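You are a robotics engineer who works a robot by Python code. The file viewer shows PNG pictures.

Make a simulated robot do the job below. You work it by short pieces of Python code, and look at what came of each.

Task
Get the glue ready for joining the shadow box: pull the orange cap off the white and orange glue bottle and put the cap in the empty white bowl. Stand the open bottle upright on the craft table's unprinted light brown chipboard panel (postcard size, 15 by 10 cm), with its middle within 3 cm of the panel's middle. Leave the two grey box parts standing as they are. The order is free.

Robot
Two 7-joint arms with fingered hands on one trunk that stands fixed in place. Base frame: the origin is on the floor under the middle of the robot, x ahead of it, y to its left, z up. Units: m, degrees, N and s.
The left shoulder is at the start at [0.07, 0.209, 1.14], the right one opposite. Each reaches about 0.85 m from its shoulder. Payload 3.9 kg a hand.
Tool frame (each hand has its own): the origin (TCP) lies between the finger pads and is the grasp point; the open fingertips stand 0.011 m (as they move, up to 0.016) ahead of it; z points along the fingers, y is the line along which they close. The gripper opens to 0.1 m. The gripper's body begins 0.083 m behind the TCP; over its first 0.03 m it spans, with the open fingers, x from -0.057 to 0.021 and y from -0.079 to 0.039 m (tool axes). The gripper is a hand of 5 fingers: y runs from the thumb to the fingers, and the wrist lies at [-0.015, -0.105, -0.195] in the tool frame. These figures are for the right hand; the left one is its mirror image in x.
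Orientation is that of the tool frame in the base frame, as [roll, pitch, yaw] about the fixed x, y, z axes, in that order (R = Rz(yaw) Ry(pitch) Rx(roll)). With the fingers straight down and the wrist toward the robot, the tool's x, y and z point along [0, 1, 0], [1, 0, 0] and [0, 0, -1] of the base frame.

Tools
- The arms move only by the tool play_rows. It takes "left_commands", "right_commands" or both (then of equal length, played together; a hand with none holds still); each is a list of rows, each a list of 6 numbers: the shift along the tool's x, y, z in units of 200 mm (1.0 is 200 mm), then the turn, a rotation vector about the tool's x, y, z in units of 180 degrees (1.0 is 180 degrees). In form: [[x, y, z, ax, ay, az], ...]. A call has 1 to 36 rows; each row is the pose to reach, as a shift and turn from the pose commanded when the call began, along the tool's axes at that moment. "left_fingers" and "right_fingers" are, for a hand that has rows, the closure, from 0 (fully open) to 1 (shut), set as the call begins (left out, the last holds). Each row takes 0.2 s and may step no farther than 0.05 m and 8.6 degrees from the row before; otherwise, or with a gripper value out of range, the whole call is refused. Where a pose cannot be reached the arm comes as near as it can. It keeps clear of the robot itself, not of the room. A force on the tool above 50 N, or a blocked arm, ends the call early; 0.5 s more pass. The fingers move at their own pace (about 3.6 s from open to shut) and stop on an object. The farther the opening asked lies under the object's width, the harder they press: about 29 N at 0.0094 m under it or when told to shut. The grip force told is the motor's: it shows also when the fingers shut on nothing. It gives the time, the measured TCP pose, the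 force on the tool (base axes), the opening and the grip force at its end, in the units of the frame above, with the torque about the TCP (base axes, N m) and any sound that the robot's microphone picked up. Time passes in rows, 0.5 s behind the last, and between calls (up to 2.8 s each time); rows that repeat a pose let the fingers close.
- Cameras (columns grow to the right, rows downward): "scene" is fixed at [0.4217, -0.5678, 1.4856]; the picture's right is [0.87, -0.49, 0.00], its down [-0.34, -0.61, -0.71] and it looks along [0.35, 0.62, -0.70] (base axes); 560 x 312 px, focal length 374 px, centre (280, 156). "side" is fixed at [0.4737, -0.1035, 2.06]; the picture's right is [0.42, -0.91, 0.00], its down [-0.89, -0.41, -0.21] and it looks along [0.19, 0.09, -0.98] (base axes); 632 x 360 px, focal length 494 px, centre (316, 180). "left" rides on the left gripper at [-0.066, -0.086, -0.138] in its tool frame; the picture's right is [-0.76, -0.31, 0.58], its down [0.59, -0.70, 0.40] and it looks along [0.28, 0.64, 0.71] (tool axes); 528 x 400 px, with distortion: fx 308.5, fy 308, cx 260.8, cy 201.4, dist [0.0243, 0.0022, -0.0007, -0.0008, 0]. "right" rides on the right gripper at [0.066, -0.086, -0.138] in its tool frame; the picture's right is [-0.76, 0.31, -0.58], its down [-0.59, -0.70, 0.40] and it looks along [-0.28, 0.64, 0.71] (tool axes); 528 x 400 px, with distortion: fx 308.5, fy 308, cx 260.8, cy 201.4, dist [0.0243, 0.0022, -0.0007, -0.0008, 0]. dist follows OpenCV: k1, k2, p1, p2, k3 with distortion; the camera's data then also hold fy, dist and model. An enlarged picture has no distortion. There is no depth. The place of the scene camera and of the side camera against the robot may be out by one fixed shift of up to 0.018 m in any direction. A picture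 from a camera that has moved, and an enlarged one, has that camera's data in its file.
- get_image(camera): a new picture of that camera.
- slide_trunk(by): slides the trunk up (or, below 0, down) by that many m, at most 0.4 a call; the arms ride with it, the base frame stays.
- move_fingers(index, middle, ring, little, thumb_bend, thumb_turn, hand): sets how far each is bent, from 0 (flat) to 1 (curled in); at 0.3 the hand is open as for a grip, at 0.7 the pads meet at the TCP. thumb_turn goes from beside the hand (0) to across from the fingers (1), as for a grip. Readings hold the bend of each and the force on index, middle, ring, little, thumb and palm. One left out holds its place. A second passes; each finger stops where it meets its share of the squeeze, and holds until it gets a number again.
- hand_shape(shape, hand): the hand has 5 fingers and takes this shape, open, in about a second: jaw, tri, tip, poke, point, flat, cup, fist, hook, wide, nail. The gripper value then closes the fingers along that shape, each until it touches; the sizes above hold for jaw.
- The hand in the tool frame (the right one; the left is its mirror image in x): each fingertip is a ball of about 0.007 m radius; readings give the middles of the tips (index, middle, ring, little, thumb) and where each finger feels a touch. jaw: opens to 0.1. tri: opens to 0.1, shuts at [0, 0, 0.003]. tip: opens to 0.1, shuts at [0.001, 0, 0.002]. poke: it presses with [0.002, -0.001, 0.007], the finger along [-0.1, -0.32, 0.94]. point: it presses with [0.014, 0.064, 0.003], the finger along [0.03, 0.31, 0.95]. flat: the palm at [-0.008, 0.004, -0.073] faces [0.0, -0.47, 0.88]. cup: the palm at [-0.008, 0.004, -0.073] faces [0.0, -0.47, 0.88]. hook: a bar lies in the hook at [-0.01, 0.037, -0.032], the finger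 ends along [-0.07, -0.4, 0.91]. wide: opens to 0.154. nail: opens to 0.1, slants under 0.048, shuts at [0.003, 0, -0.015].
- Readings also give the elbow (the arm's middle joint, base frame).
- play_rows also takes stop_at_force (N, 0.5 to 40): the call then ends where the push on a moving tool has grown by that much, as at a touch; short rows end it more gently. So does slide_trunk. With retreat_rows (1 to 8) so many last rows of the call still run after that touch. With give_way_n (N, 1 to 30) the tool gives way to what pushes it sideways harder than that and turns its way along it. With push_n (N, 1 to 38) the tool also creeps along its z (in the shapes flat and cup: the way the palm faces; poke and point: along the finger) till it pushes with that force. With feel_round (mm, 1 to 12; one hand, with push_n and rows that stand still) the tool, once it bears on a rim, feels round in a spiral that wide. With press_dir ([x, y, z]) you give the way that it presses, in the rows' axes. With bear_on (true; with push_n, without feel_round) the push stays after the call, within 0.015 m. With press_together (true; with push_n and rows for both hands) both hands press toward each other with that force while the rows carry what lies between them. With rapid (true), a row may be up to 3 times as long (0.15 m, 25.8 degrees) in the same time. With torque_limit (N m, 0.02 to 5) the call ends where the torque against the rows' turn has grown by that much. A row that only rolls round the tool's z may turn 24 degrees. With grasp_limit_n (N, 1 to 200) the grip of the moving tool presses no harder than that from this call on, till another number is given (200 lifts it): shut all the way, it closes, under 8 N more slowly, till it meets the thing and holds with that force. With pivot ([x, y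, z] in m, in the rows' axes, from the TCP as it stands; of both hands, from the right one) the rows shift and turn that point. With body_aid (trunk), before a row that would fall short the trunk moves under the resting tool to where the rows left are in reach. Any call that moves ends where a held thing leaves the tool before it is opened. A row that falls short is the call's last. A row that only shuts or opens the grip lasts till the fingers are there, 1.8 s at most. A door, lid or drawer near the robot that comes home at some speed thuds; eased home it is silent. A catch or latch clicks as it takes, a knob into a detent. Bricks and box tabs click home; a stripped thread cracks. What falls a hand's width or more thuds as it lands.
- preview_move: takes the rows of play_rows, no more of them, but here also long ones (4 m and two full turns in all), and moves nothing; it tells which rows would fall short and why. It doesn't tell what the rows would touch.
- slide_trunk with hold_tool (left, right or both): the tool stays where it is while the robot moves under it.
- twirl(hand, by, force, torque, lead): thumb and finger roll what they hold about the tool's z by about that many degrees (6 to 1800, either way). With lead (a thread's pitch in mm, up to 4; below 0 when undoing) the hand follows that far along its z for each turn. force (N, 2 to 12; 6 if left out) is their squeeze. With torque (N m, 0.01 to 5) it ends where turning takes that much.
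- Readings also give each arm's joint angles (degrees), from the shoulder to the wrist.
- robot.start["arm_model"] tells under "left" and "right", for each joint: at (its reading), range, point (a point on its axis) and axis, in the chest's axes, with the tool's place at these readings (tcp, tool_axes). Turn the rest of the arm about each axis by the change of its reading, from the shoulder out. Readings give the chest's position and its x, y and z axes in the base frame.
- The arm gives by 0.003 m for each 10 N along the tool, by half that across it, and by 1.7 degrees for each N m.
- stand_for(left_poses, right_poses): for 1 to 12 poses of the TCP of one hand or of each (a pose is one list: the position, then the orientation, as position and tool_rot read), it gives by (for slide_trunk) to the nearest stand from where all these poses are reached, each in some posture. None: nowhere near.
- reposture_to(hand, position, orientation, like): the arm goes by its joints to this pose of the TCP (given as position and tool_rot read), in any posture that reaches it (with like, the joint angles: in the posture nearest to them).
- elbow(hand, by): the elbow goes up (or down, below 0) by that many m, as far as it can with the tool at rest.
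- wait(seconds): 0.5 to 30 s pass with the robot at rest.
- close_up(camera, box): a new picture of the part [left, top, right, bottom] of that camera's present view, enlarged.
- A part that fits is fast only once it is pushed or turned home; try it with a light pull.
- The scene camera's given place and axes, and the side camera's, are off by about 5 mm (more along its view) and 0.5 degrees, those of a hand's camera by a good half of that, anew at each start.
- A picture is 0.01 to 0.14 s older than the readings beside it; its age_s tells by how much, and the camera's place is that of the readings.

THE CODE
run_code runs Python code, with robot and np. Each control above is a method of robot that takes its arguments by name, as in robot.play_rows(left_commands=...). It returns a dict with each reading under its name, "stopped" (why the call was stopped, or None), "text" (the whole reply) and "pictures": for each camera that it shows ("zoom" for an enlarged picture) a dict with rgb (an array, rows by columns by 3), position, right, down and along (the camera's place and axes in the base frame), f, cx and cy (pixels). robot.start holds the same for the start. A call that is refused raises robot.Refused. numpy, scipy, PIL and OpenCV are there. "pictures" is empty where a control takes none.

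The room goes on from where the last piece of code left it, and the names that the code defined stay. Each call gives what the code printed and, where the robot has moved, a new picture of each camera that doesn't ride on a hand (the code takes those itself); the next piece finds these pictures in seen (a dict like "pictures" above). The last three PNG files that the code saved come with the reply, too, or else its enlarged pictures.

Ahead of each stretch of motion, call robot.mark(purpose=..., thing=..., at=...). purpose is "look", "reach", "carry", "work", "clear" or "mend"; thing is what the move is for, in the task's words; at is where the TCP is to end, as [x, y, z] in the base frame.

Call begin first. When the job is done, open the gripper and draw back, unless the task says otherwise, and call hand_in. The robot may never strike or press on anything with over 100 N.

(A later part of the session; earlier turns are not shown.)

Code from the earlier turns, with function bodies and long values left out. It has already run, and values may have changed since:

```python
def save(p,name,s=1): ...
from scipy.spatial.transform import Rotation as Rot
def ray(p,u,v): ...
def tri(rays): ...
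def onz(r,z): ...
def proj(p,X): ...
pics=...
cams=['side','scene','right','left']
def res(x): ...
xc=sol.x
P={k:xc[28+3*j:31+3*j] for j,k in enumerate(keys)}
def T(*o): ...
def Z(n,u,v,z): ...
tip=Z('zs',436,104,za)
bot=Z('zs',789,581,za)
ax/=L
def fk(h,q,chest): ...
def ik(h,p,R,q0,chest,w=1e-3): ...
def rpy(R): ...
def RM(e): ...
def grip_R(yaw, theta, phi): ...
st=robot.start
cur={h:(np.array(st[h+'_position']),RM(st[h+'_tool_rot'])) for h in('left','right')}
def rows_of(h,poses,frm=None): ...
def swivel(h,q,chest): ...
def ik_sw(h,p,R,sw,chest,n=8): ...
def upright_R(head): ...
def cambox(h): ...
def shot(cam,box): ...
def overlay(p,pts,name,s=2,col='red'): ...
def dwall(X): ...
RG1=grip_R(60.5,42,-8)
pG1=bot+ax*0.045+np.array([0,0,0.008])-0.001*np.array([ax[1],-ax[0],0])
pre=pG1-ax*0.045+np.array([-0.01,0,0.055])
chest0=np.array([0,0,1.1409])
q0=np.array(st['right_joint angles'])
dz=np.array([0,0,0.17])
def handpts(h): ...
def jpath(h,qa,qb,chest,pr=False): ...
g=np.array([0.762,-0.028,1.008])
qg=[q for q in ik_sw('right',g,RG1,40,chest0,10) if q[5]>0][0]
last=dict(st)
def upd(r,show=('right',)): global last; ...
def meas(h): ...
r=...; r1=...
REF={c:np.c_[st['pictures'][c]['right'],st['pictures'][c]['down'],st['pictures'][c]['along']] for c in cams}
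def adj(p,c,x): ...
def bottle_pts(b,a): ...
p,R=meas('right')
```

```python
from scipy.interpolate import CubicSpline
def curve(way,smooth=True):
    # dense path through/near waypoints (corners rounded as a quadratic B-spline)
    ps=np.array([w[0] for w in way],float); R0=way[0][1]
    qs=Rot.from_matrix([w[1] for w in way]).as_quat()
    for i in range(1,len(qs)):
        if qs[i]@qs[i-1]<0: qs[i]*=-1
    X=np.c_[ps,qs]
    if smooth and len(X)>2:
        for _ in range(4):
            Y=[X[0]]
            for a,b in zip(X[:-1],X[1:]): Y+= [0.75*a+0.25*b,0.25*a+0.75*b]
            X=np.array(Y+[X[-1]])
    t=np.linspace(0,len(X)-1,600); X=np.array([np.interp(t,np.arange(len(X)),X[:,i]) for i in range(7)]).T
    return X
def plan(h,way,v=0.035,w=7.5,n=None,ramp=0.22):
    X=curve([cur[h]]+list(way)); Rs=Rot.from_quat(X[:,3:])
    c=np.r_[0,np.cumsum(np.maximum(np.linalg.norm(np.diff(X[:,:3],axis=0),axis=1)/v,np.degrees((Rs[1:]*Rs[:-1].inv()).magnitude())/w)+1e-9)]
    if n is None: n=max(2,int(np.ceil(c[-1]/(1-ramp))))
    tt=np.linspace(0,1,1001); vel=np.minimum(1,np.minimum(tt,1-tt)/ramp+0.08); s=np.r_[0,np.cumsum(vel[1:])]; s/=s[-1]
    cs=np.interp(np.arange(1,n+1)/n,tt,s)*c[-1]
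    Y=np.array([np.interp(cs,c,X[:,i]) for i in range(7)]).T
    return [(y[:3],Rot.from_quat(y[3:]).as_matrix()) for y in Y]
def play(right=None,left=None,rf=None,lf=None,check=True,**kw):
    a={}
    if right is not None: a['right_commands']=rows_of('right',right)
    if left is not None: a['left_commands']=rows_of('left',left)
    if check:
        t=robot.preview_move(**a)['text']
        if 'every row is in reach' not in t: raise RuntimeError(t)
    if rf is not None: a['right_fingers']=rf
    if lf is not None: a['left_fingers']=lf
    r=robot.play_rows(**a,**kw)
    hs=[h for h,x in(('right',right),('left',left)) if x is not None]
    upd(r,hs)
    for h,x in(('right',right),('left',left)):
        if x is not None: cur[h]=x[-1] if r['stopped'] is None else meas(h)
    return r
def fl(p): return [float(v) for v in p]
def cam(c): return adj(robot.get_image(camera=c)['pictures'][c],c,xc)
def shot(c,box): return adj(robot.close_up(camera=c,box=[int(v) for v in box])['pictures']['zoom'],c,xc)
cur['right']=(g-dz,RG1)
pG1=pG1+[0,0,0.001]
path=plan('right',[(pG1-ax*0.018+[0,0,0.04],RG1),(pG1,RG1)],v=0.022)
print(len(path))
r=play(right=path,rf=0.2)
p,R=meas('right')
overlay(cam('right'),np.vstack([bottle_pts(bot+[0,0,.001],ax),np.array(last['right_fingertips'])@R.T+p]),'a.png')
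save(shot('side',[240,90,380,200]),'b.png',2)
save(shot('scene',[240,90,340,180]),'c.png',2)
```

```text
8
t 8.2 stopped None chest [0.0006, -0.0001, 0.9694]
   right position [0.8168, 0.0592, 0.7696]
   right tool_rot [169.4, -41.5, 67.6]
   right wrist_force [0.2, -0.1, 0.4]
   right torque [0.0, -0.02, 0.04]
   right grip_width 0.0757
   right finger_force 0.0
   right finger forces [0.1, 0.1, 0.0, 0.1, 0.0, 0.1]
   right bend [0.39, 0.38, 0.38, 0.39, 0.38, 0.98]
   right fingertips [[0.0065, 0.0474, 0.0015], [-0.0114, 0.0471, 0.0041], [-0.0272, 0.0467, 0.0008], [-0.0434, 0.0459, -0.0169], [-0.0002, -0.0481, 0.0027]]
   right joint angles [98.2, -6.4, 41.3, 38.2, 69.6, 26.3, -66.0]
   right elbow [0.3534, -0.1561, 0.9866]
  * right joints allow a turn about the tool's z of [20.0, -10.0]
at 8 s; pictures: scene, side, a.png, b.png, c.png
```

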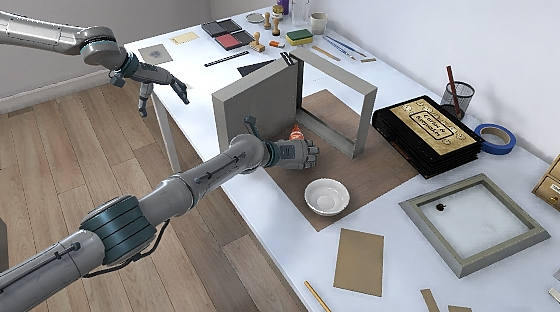

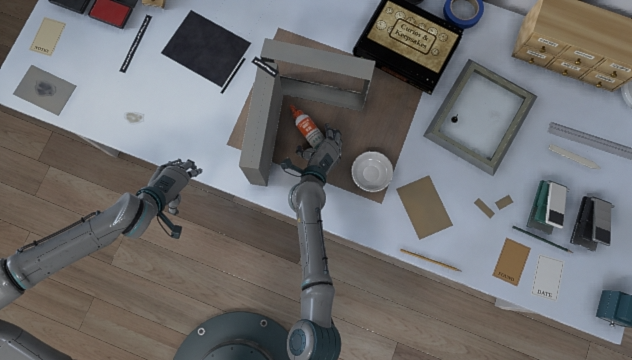

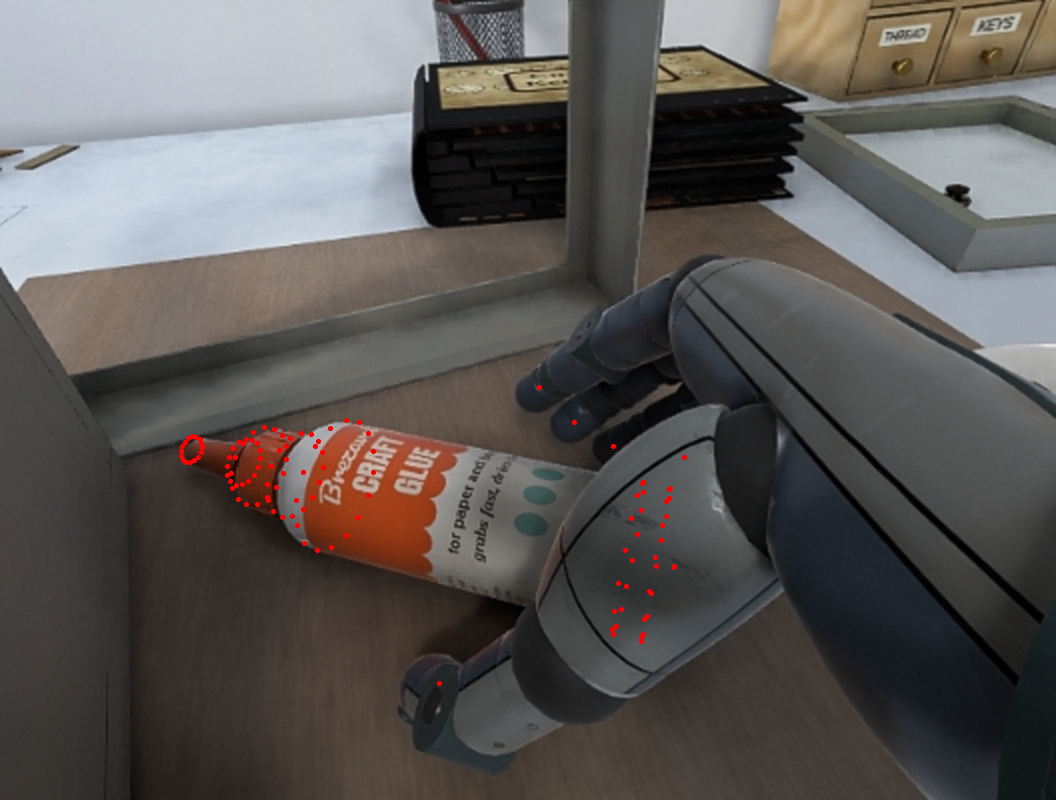

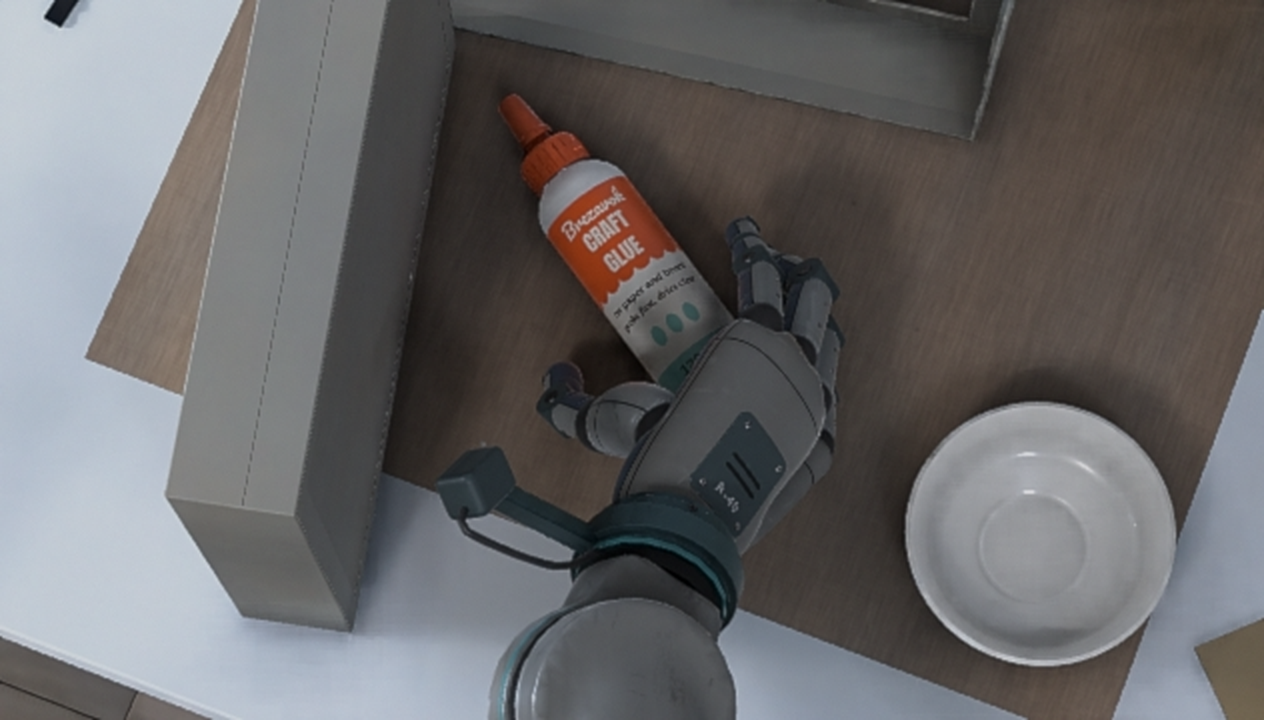

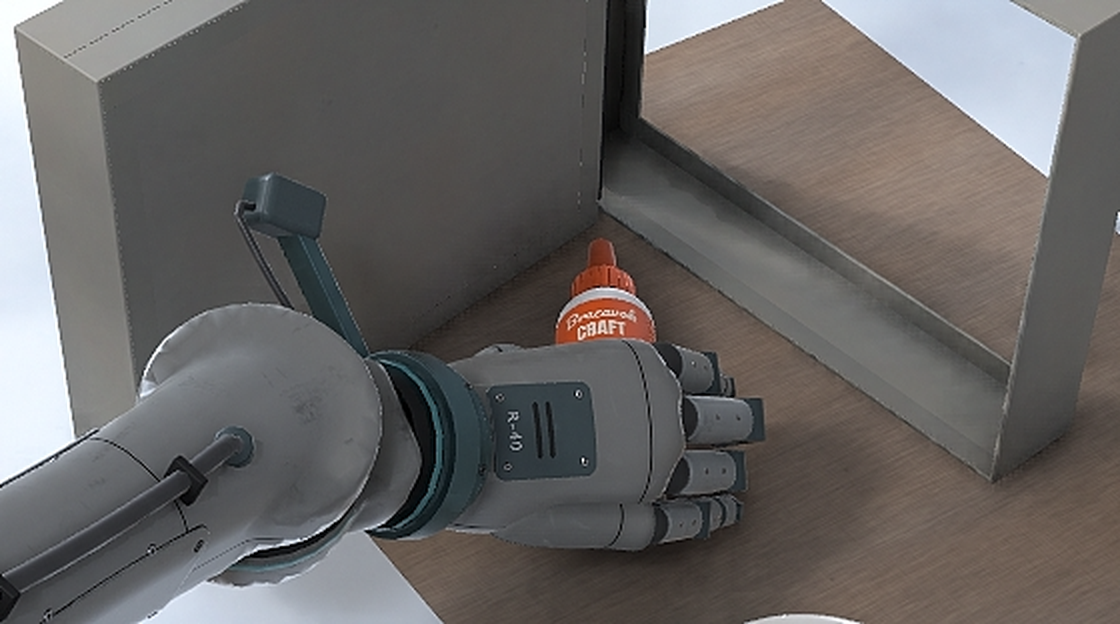

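```python
r=play(right=[cur['right']],rf=0.68,grasp_limit_n=15,check=False)
print(r['text'])
p,R=meas('right')
overlay(cam('right'),np.vstack([bottle_pts(bot+[0,0,.001],ax),np.array(last['right_fingertips'])@R.T+p]),'a.png')
save(shot('side',[240,90,380,200]),'b.png',2)
save(shot('scene',[240,90,340,180]),'c.png',2)
```

```text
t 10.7 stopped None chest [0.0003, -0.0002, 0.9694]
   right position [0.8164, 0.0581, 0.7686]
   right tool_rot [169.3, -41.5, 67.6]
   right wrist_force [-0.3, 0.2, 2.1]
   right torque [0.04, -0.01, -0.01]
   right grip_width 0.0359
   right finger_force 9.7
   right finger forces [4.2, 1.1, 0.8, 0.0, 6.0, 0.1]
   right bend [0.59, 0.58, 0.61, 0.62, 0.55, 1.0]
   right fingertips [[0.006, 0.0215, 0.0039], [-0.0107, 0.0222, 0.0036], [-0.0273, 0.0187, 0.0009], [-0.0432, 0.0188, -0.011], [0.0004, -0.0289, 0.0026]]
   right joint angles [98.1, -6.4, 41.1, 38.1, 69.4, 26.2, -65.7]
   right elbow [0.3553, -0.1558, 0.9839]
  * left_mean force [0.11, -0.04, -0.11]
  * right_mean force [0.4, 0.04, 0.78]
  * right_touch [[0.0058, 0.0158, 0.0057], [-0.0099, 0.0173, 0.003], [-0.0261, 0.0125, -0.001], None, [-0.0003, -0.0227, 0.0033]]
  * right joints allow a turn about the tool's z of [20.0, -10.0]
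time: 10.7
left_position: [0.5351, 0.2674, 0.8804]
left_tool_rot: [180.0, 0.0, 90.0]
left_wrist_force: [0.1, 0.1, -0.3]
left_mean force: [0.11, -0.04, -0.11]
left_torque: [0.0, 0.02, -0.01]
left_grip_width: 0.0999
left_finger_force: 0.1
left_shape: jaw
left_bend: [0.3, 0.3, 0.3, 0.3, 0.3, 0.98]
left_finger forces: [0.0, 0.0, 0.0, 0.1, 0.0, 0.0]
left_fingertips: [[-0.0065, 0.0556, 0.0], [0.0114, 0.0571, 0.0046], [0.0281, 0.0579, -0.0002], [0.043, 0.0543, -0.0217], [0.0006, -0.058, 0.0033]]
left_joint angles: [164.6, 58.7, 22.3, 116.2, 77.3, 60.4, -151.4]
left_elbow: [0.1401, 0.4503, 1.1139]
right_position: [0.8164, 0.0581, 0.7686]
right_tool_rot: [169.3, -41.5, 67.6]
right_wrist_force: [-0.3, 0.2, 2.1]
right_mean force: [0.4, 0.04, 0.78]
right_torque: [0.04, -0.01, -0.01]
right_grip_width: 0.0359
right_finger_force: 9.7
right_shape: jaw
right_bend: [0.59, 0.58, 0.61, 0.62, 0.55, 1.0]
right_finger forces: [4.2, 1.1, 0.8, 0.0, 6.0, 0.1]
right_fingertips: [[0.006, 0.0215, 0.0039], [-0.0107, 0.0222, 0.0036], [-0.0273, 0.0187, 0.0009], [-0.0432, 0.0188, -0.011], [0.0004, -0.0289, 0.0026]]
right_touch: [[0.0058, 0.0158, 0.0057], [-0.0099, 0.0173, 0.003], [-0.0261, 0.0125, -0.001], -, [-0.0003, -0.0227, 0.0033]]
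right_joint angles: [98.1, -6.4, 41.1, 38.1, 69.4, 26.2, -65.7]
right_elbow: [0.3553, -0.1558, 0.9839]
right joints allow a turn about the tool's z of: [20.0, -10.0]
trunk travel left (down, up): [-0.612, 0.228]
chest position: [0.0003, -0.0002, 0.9694]
chest axes: [[1.0, 0.0, 0.0003], [0.0, 1.0, 0.0], [-0.0003, 0.0, 1.0]]
at 11 s; pictures: scene, side, a.png, b.png, c.png
```

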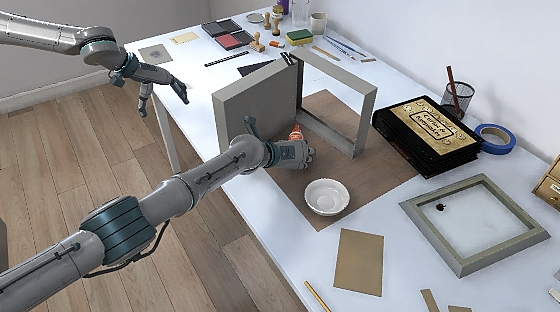

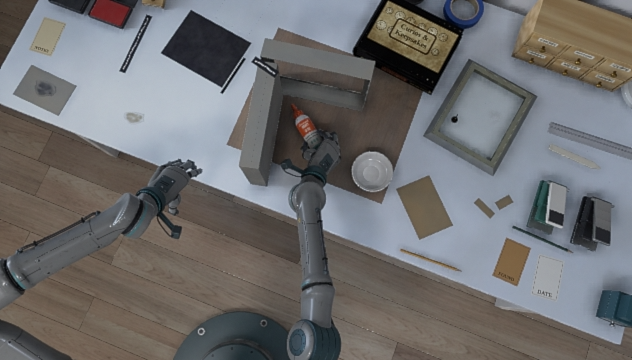

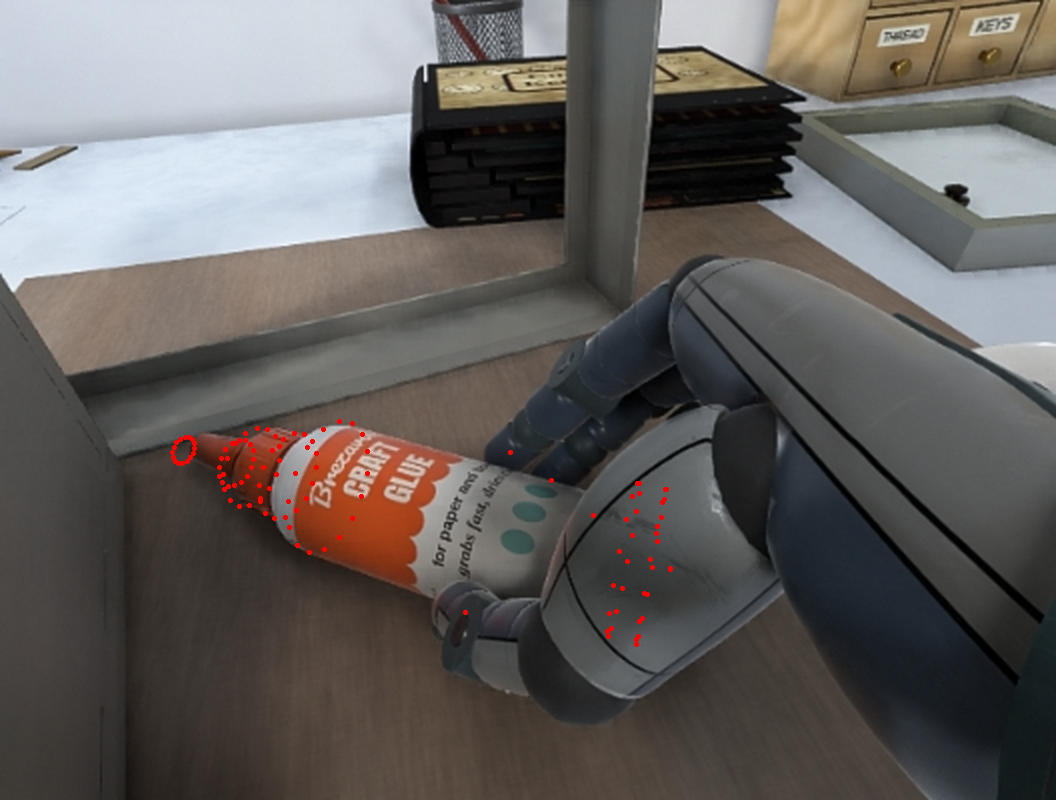

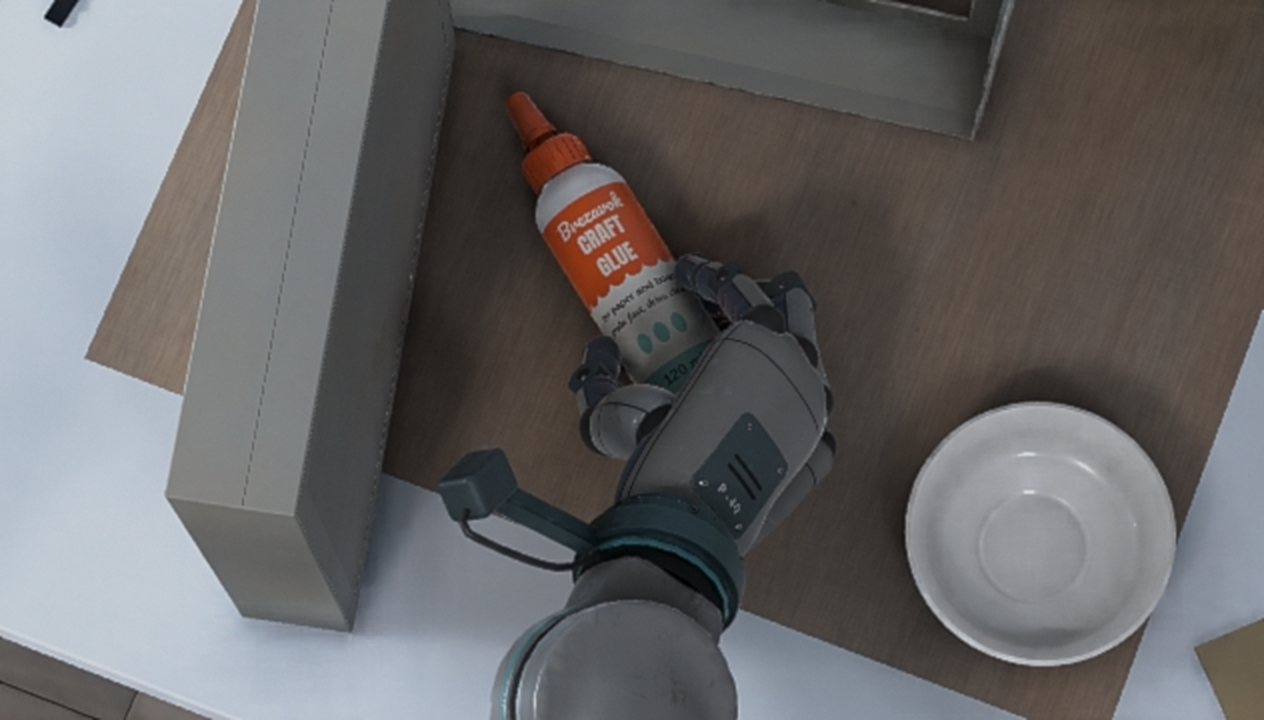

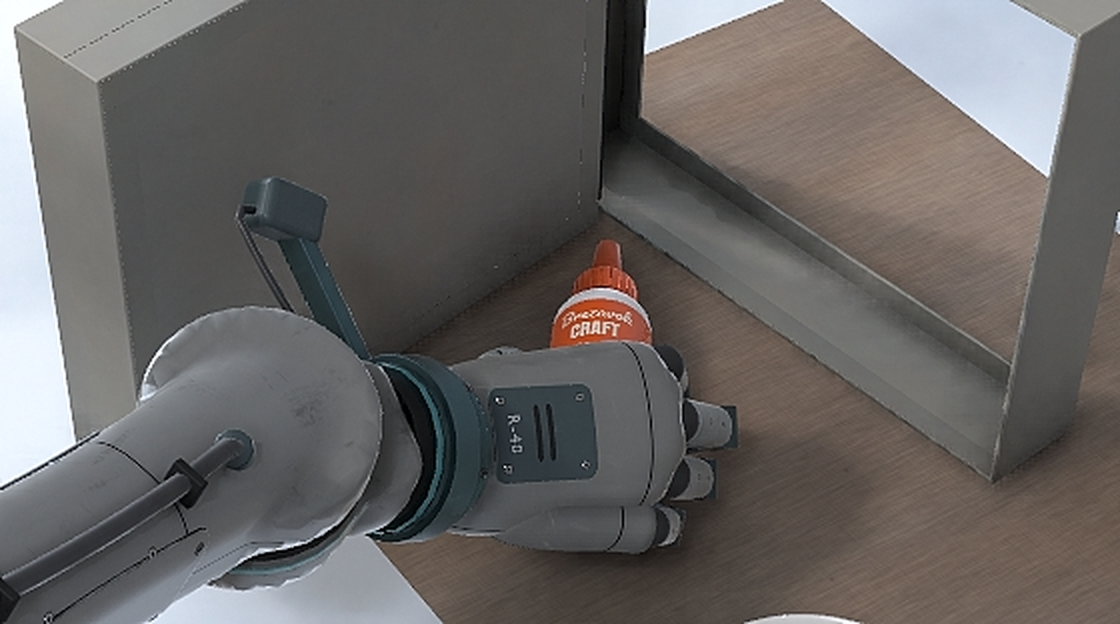

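```python
sb=shot('side',[240,90,380,200])
e1=onz(ray(sb,0/2,638/2),.74); e2=onz(ray(sb,210/2,716/2),.74); print('edge',e1,e2,Z('zc2',200,375,.74))
tipn=onz(ray(sb,516/2,97/2),.7615); sh=onz(ray(sb,(545+626)/4,(240+184)/4),.7615); print(tipn,sh,np.degrees(np.arctan2(*(tipn-sh)[1::-1])))
chest=np.array(last['chest position'])
def sim(h,path,q=None,pr=True):
    q=np.array(last[h+'_joint angles']) if q is None else q
    for i,(p,R) in enumerate(path):
        q,e,er=ik(h,p,R,q,chest)
        if pr and (i%3==2 or i==len(path)-1): print('  ',p,np.round(q).astype(int),round(swivel(h,q,chest)),round(e,4),'wall',round(dwall(handpts(h)@R.T+p).min(),3))
    return q
def dirv(y): return np.array([np.cos(np.radians(y)),np.sin(np.radians(y)),0])
for Yh in(64,76):
    Y2=Yh-4.5; a2=dirv(Y2); bot2=np.array([0.678,-0.04,0.7605])-0.085*a2
    RL1=grip_R(Yh,42,-8); pL1=bot2+a2*0.045+[0,0,0.008]+0.003*dirv(Y2-90)
    print(Yh,bot2,bot2+a2*0.105)
    path=plan('right',[(pG1+[-0.006,-0.01,0.022],RG1),(pL1+[0.01,0.01,0.022],RL1),(pL1,RL1)],v=0.025)
    q=sim('right',path)
    sv=cur['right'];cur['right']=(pL1,RL1)
    RG2=grip_R(Y2,0,0); pG2=bot2+a2*0.085
    q=sim('right',plan('right',[(pG2,RG2)]),q); cur['right']=(pG2,RG2)
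    q=sim('right',plan('right',[(pG2+[0,0,0.06],RG2),(np.array([0.66,-0.08,0.88]),upright_R(45))]),q)
    cur['right']=sv
```

```text
edge [0.5804 0.252  0.74  ] [0.588  0.1585 0.74  ] [ 0.5988 -0.161   0.74  ]
[0.8776 0.1566 0.7615] [0.844  0.1082 0.7615] 55.24663543489579
64 [ 0.6349 -0.1132  0.7605] [ 0.6882 -0.0228  0.7605]
   [0.7923 0.0335 0.7888] [108   1  40  57  56  28 -50] 38 0.0 wall 0.049
   [ 0.7395 -0.0099  0.791 ] [116  15  41  81  34  33 -37] 43 0.0 wall 0.087
   [ 0.6866 -0.053   0.7879] [121  28  40  98  21  37 -32] 48 0.0 wall 0.122
   [ 0.6603 -0.076   0.7685] [120  34  39 105  13  40 -30] 51 0.0 wall 0.149
   [ 0.6665 -0.0634  0.7657] [127  19  35  97  47  40 -53] 38 0.0 wall 0.133
   [ 0.6746 -0.047   0.7621] [123   6  38  79  76  57 -92] 34 0.0 wall 0.056
   [ 0.678  -0.04    0.7605] [ 119   -1   38   68   82   67 -105] 32 0.0 wall 0.026
   [ 0.6774 -0.0414  0.8062] [ 124    2   40   71   83   68 -106] 33 0.0 wall 0.034
   [ 0.6731 -0.051   0.8348] [131  16  41  91  68  53 -74] 39 0.0 wall 0.107
   [ 0.669  -0.0599  0.8502] [129  30  44 104  36  49 -39] 50 0.0 wall 0.121
   [ 0.665  -0.0689  0.8635] [119  42  50 112   0  56 -13] 62 0.0 wall 0.131
   [ 0.6611 -0.0776  0.8765] [108  46  54 113 -29  66   7] 68 0.0 wall 0.144
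   [ 0.66 -0.08  0.88] [106  46  55 113 -35  69  11] 69 0.0 wall 0.148
76 [ 0.651  -0.1206  0.7605] [ 0.6843 -0.021   0.7605]
   [0.7936 0.0333 0.7888] [107   2  41  57  57  26 -52] 39 0.0 wall 0.053
   [ 0.7435 -0.0114  0.791 ] [113  18  44  79  36  25 -43] 47 0.0 wall 0.093
   [ 0.6933 -0.0557  0.7878] [116  33  44  93  25  23 -42] 54 0.0 wall 0.134
   [ 0.6682 -0.0789  0.7685] [114  41  45  99  18  22 -43] 59 0.0 wall 0.163
   [ 0.6716 -0.0653  0.7657] [128  20  30  95  51  23 -56] 36 0.0 wall 0.147
   [ 0.6761 -0.0476  0.7621] [126   6  33  82  84  43 -98] 30 0.0 wall 0.079
   [ 0.678  -0.04    0.7605] [ 123    0   34   73   89   54 -110] 28 0.0 wall 0.046
   [ 0.6776 -0.041   0.8038] [ 128    3   35   75   91   56 -113] 29 0.0 wall 0.052
   [ 0.6735 -0.05    0.8328] [135  13  34  91  77  40 -80] 32 0.0 wall 0.111
   [ 0.6697 -0.0585  0.848 ] [132  28  39 103  39  40 -42] 45 0.0 wall 0.125
   [ 0.6659 -0.0669  0.8605] [121  41  48 111   4  50 -17] 60 0.0 wall 0.132
   [ 0.662  -0.0756  0.8735] [109  47  54 113 -24  62   3] 68 0.0 wall 0.142
   [ 0.66 -0.08  0.88] [105  47  56 113 -35  69  11] 70 0.0 wall 0.148
at 11 s; pictures: 077_zoom.png
```

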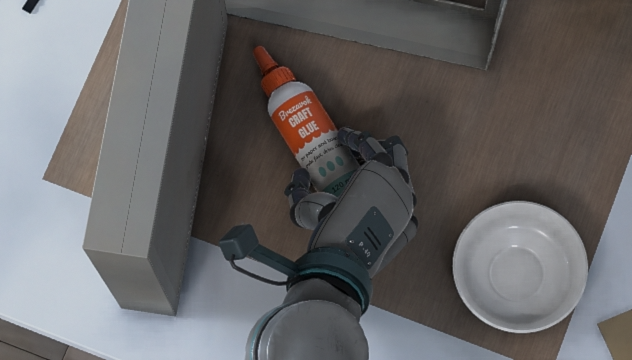

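```python
Yh=78; Y2=Yh-5; a2=dirv(Y2); bot2=np.array([0.676,-0.042,0.7615])-0.085*a2
RL1=grip_R(Yh,42,-8); pL1=bot2+a2*0.045+[0,0,0.008]+0.003*dirv(Y2-90)
robot.mark(purpose='carry',thing='glue bottle',at=fl(pL1))
path=plan('right',[(pG1+[-0.006,-0.01,0.024],RG1),(pL1+[0.01,0.01,0.026],RL1),(pL1+[0,0,0.006],RL1)],v=0.024,ramp=0.28)
r=play(right=path,rf=0.73,grasp_limit_n=18)
p,R=meas('right')
overlay(cam('right'),np.vstack([bottle_pts(bot2+[0,0,.006],a2),np.array(last['right_fingertips'])@R.T+p]),'a.png')
overlay(shot('side',[260,150,400,250]),bottle_pts(bot2+[0,0,.006],a2),'b.png')
overlay(shot('scene',[210,140,330,240]),bottle_pts(bot2+[0,0,.006],a2),'c.png')
```

```text
t 13.0 stopped stopped in row 10 (right hand): the held thing left the tool; the commanded pose is now the measured one chest [0.0003, -0.0007, 0.9694]
   right position [0.6925, -0.0547, 0.7906]
   right tool_rot [169.1, -41.8, 82.6]
   right wrist_force [0.0, -0.7, 0.9]
   right torque [0.01, 0.03, -0.02]
   right grip_width 0.0269
   right finger_force 0.0
   right finger forces [0.0, 0.0, 0.1, 0.0, 0.0, 0.0]
   right bend [0.6, 0.6, 0.59, 0.59, 0.6, 1.0]
   right fingertips [[0.006, 0.0215, 0.0039], [-0.0112, 0.0195, 0.0046], [-0.028, 0.0225, 0.0009], [-0.0413, 0.0227, -0.0109], [-0.0001, -0.0219, 0.0026]]
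   right joint angles [117.9, 32.7, 42.2, 93.2, 23.8, 19.9, -38.5]
   right elbow [0.3039, -0.3478, 1.0689]
  * right joints allow a turn about the tool's z of [20.0, -110.0]
  * stopped in row 10 (right hand) the held thing left the tool; the commanded pose is now the measured one
at 13 s; pictures: scene, side, a.png, b.png, c.png
```

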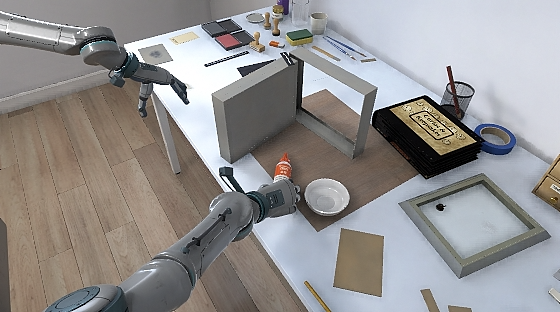

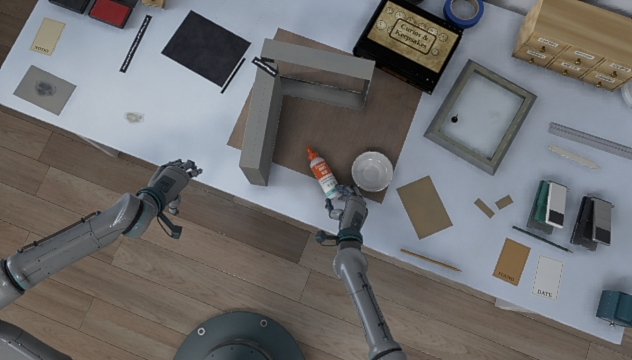

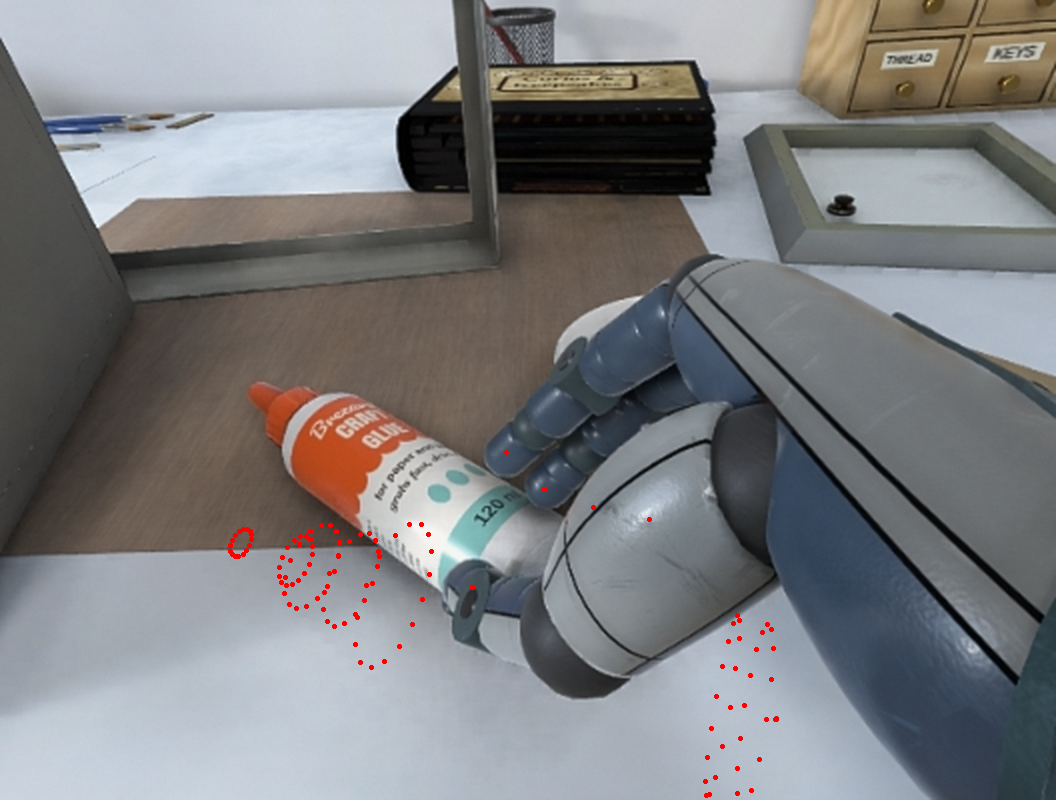

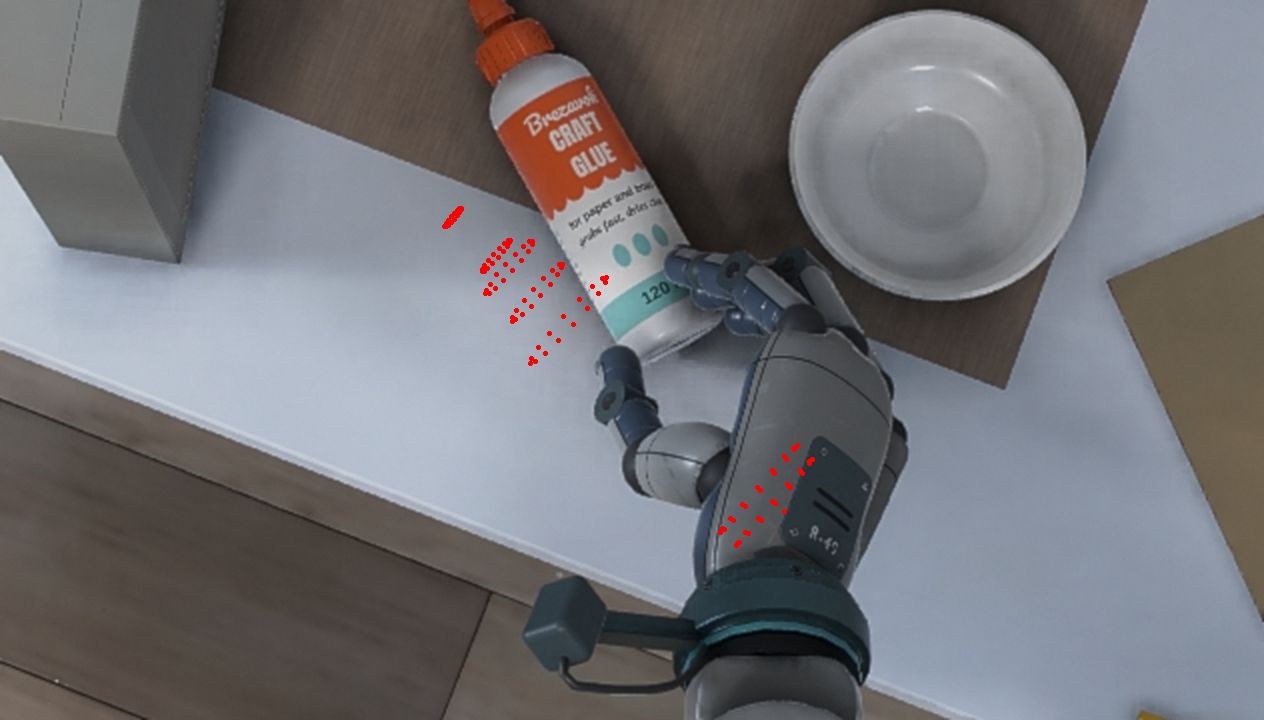

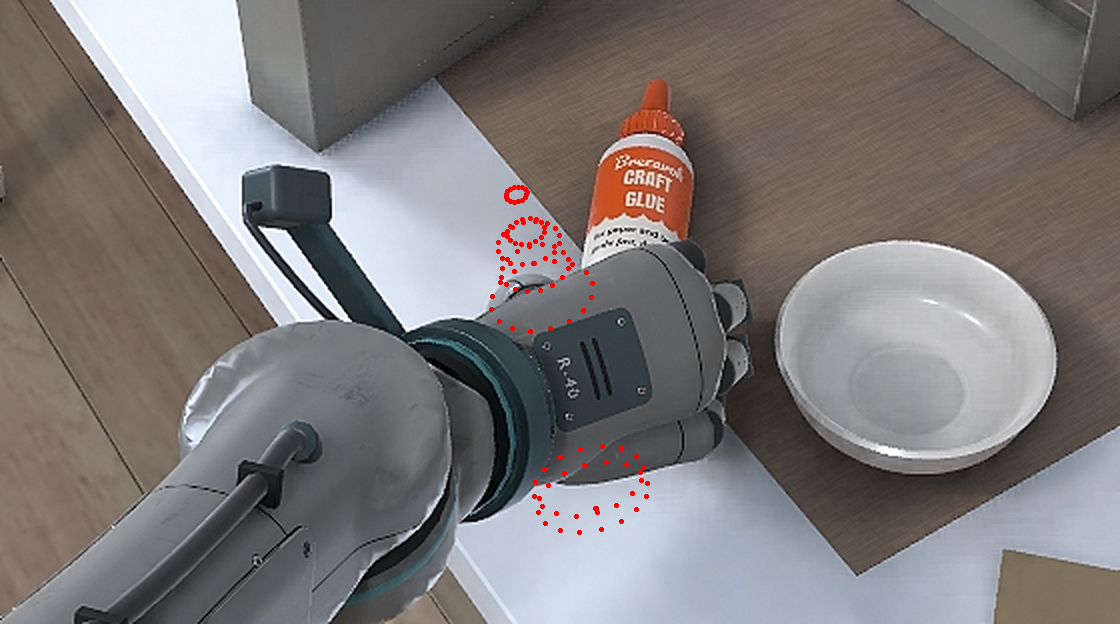

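```python
s2=shot('side',[290,140,360,210]); c2=shot('scene',[255,145,315,205]); r2=cam('right')
save(s2,'a.png',2); save(c2,'b.png',2); l2=cam('left'); save(l2,'c.png',2)
tips=np.array([[0.006, 0.0215, 0.0039], [-0.0107, 0.0222, 0.0036], [-0.0273, 0.0187, 0.0009], [0.0004, -0.0289, 0.0026]])
tch=np.array([[0.0058, 0.0158, 0.0057], [-0.0099, 0.0173, 0.003], [-0.0261, 0.0125, -0.001], [-0.0003, -0.0227, 0.0033]])
R=RM([169.3, -41.5, 67.6]);p=np.array([0.8164, 0.0581, 0.7686])
a=dirv(55.3);n=dirv(55.3-90)
for X,Y in zip(tips@R.T+p,tch@R.T+p): print('s',round((X-tipn)@a+0.163,4),'lat',round((X-tipn)@n,4),'z',round(X[2],4),'| touch lat',round((Y-tipn)@n,4),round(Y[2],4))
```

```text
s 0.0561 lat 0.0261 z 0.7727 | touch lat 0.0206 0.7704
s 0.0438 lat 0.0295 z 0.7619 | touch lat 0.0245 0.7622
s 0.0295 lat 0.0286 z 0.7524 | touch lat 0.0222 0.7538
s 0.0467 lat -0.0227 z 0.7629 | touch lat -0.0165 0.7628
at 13 s; pictures: a.png, b.png, c.png
```

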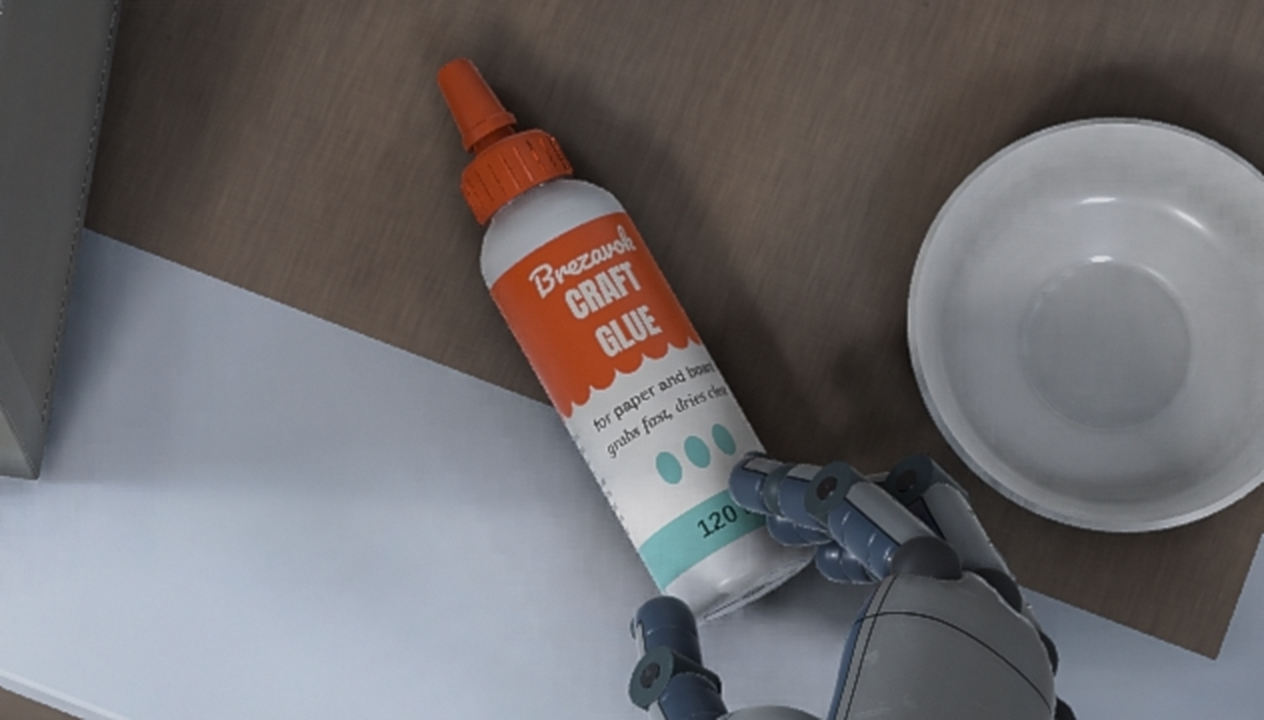

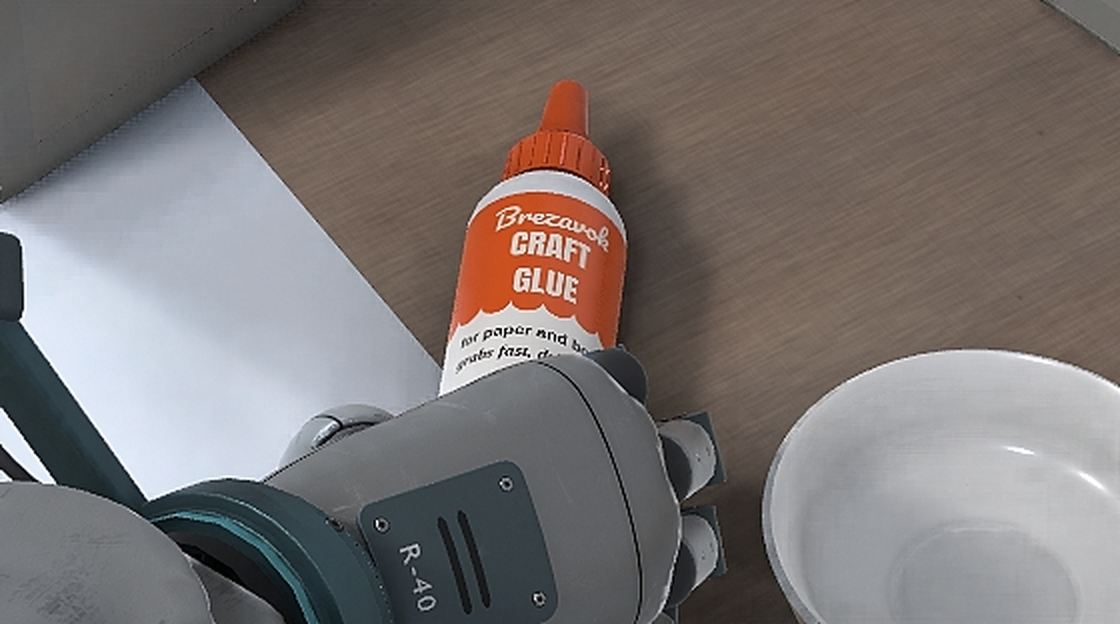

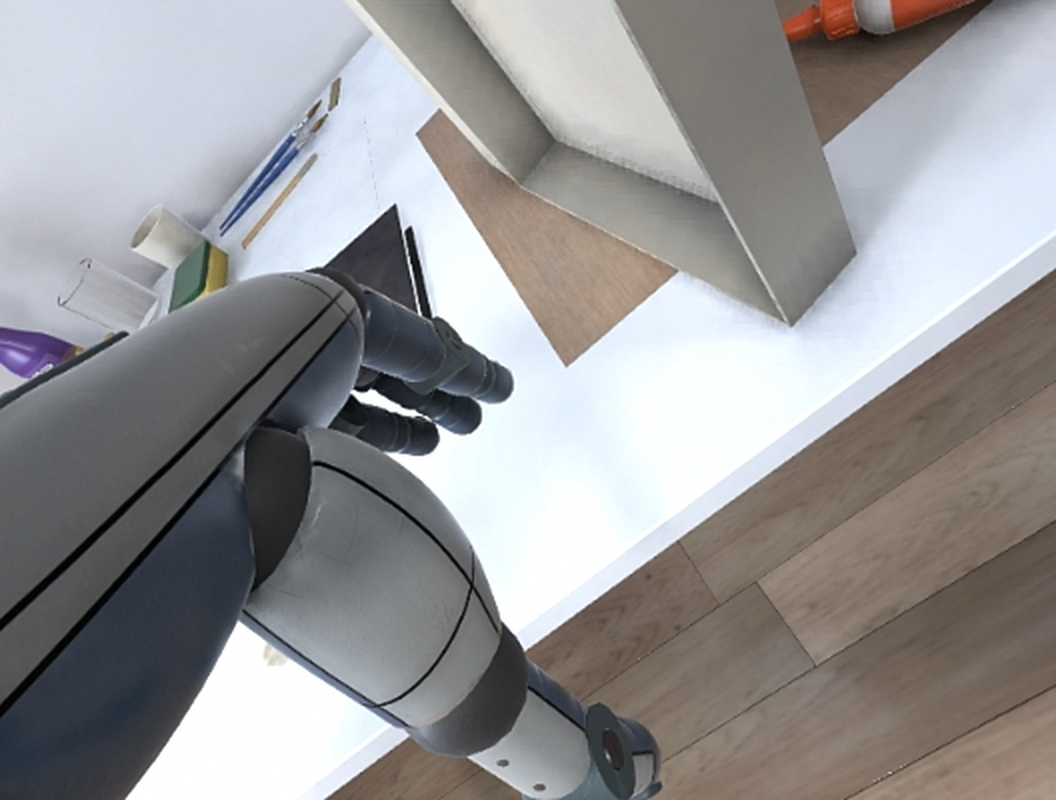

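```python
za=0.7605
def O(p,u,v,z=za): return onz(ray(p,u/2,v/2),z)
print(tri([ray(s2,454/2,66/2),ray(c2,568/2,86/2),ray(r2,257/2,392/2)]))
t2=O(s2,454,66); m1=(O(s2,487,289)+O(s2,626,211))/2
l_a,l_b=O(s2,487,289),O(s2,663,594); r_a,r_b=O(s2,626,211),O(s2,765,452)
for u,v in((t2,m1),(l_a,l_b),(r_a,r_b)): print(np.degrees(np.arctan2(*(u-v)[1::-1])))
Yb=np.degrees(np.arctan2(*((l_a-l_b)+(r_a-r_b))[1::-1])); ab=dirv(Yb); botb=m1-ab*((m1-t2)@ab+0.163); print(Yb,botb,t2)
bowl=np.array([0.796,-0.120,0.77])
FT=np.array([[0.0065, 0.0474, 0.0015], [-0.0114, 0.0471, 0.0041], [-0.0272, 0.0467, 0.0008], [-0.0434, 0.0459, -0.0169], [-0.0002, -0.0481, 0.0027]])
def tips_at(c):
    T_=FT.copy(); T_[:,1]=np.sign(FT[:,1])*(0.057-0.05*c); return T_
def dbowl(X): 
    X=np.atleast_2d(X); return np.hypot(np.linalg.norm(X[:,:2]-bowl[:2],axis=1)-0.055,X[:,2]-0.77)
def dbot(X,b,a):
    X=np.atleast_2d(X)-b; s=X@a; r=np.linalg.norm(X-np.outer(s,a),axis=1)
    return np.hypot(np.maximum(0,r-0.021),np.maximum(0,np.maximum(-s,s-0.12)))
RGb=grip_R(Yb+3,17,0); pGb=botb+ab*0.058+[0,0,-0.001]
cur['right']=meas('right')
path=plan('right',[(cur['right'][0]+[0.002,0.012,0.016],grip_R(72,36,-6)),(pGb+[-0.003,-0.004,0.046],RGb),(pGb,RGb)],v=0.013,w=5)
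for i,(p,R) in enumerate(path):
    c=max(0.27,0.73-(i+1)*0.2/3.6); X=tips_at(c)@R.T+p
    print(p,round(c,2),'bottle',round(dbot(X,botb,ab).min()-.007,3),'bowl',round(dbowl(X).min()-.007,3),'wall',round(dwall(handpts('right')@R.T+p).min(),3),'z',round(X[:,2].min()-.007,4))
q=sim('right',path)
overlay(r2,bottle_pts(botb,ab),'a.png')
```

```text
(array([0.7878, 0.0672, 0.7609]), [0.0001, 0.0007, 0.0007])
53.472651072038
54.45410994395327
54.115274404354984
54.30405146452702 [ 0.6922 -0.0647  0.7605] [0.788  0.0672 0.7605]
[ 0.6928 -0.0527  0.7932] 0.67 bottle 0.002 bowl 0.032 wall 0.132 z 0.771
[ 0.6937 -0.048   0.7995] 0.62 bottle 0.007 bowl 0.034 wall 0.126 z 0.7781
[ 0.6969 -0.0426  0.8039] 0.56 bottle 0.012 bowl 0.034 wall 0.118 z 0.7834
[ 0.7015 -0.038   0.8056] 0.51 bottle 0.016 bowl 0.033 wall 0.11 z 0.786
[ 0.7065 -0.0339  0.8061] 0.45 bottle 0.019 bowl 0.031 wall 0.103 z 0.7873
[ 0.7118 -0.0299  0.8057] 0.4 bottle 0.022 bowl 0.028 wall 0.085 z 0.7877
[ 0.7173 -0.0257  0.8029] 0.34 bottle 0.024 bowl 0.025 wall 0.068 z 0.7859
[ 0.7225 -0.0215  0.7942] 0.29 bottle 0.022 bowl 0.018 wall 0.05 z 0.7782
[ 0.7246 -0.0195  0.7824] 0.27 bottle 0.018 bowl 0.012 wall 0.045 z 0.7666
[ 0.7253 -0.0185  0.7706] 0.27 bottle 0.016 bowl 0.009 wall 0.044 z 0.7549
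[ 0.7259 -0.0178  0.7628] 0.27 bottle 0.015 bowl 0.009 wall 0.043 z 0.747
[ 0.7261 -0.0176  0.7595] 0.27 bottle 0.015 bowl 0.01 wall 0.043 z 0.7438
   [ 0.6969 -0.0426  0.8039] [128  18  31  91  49  20 -45] 35 0.0 wall 0.118
   [ 0.7118 -0.0299  0.8057] [127   7  33  79  83  36 -80] 30 0.0 wall 0.085
   [ 0.7246 -0.0195  0.7824] [120  -1  34  65  90  50 -92] 29 0.0 wall 0.045
   [ 0.7261 -0.0176  0.7595] [117  -2  33  64  89  48 -89] 29 0.0 wall 0.043
at 13 s; pictures: a.png
```

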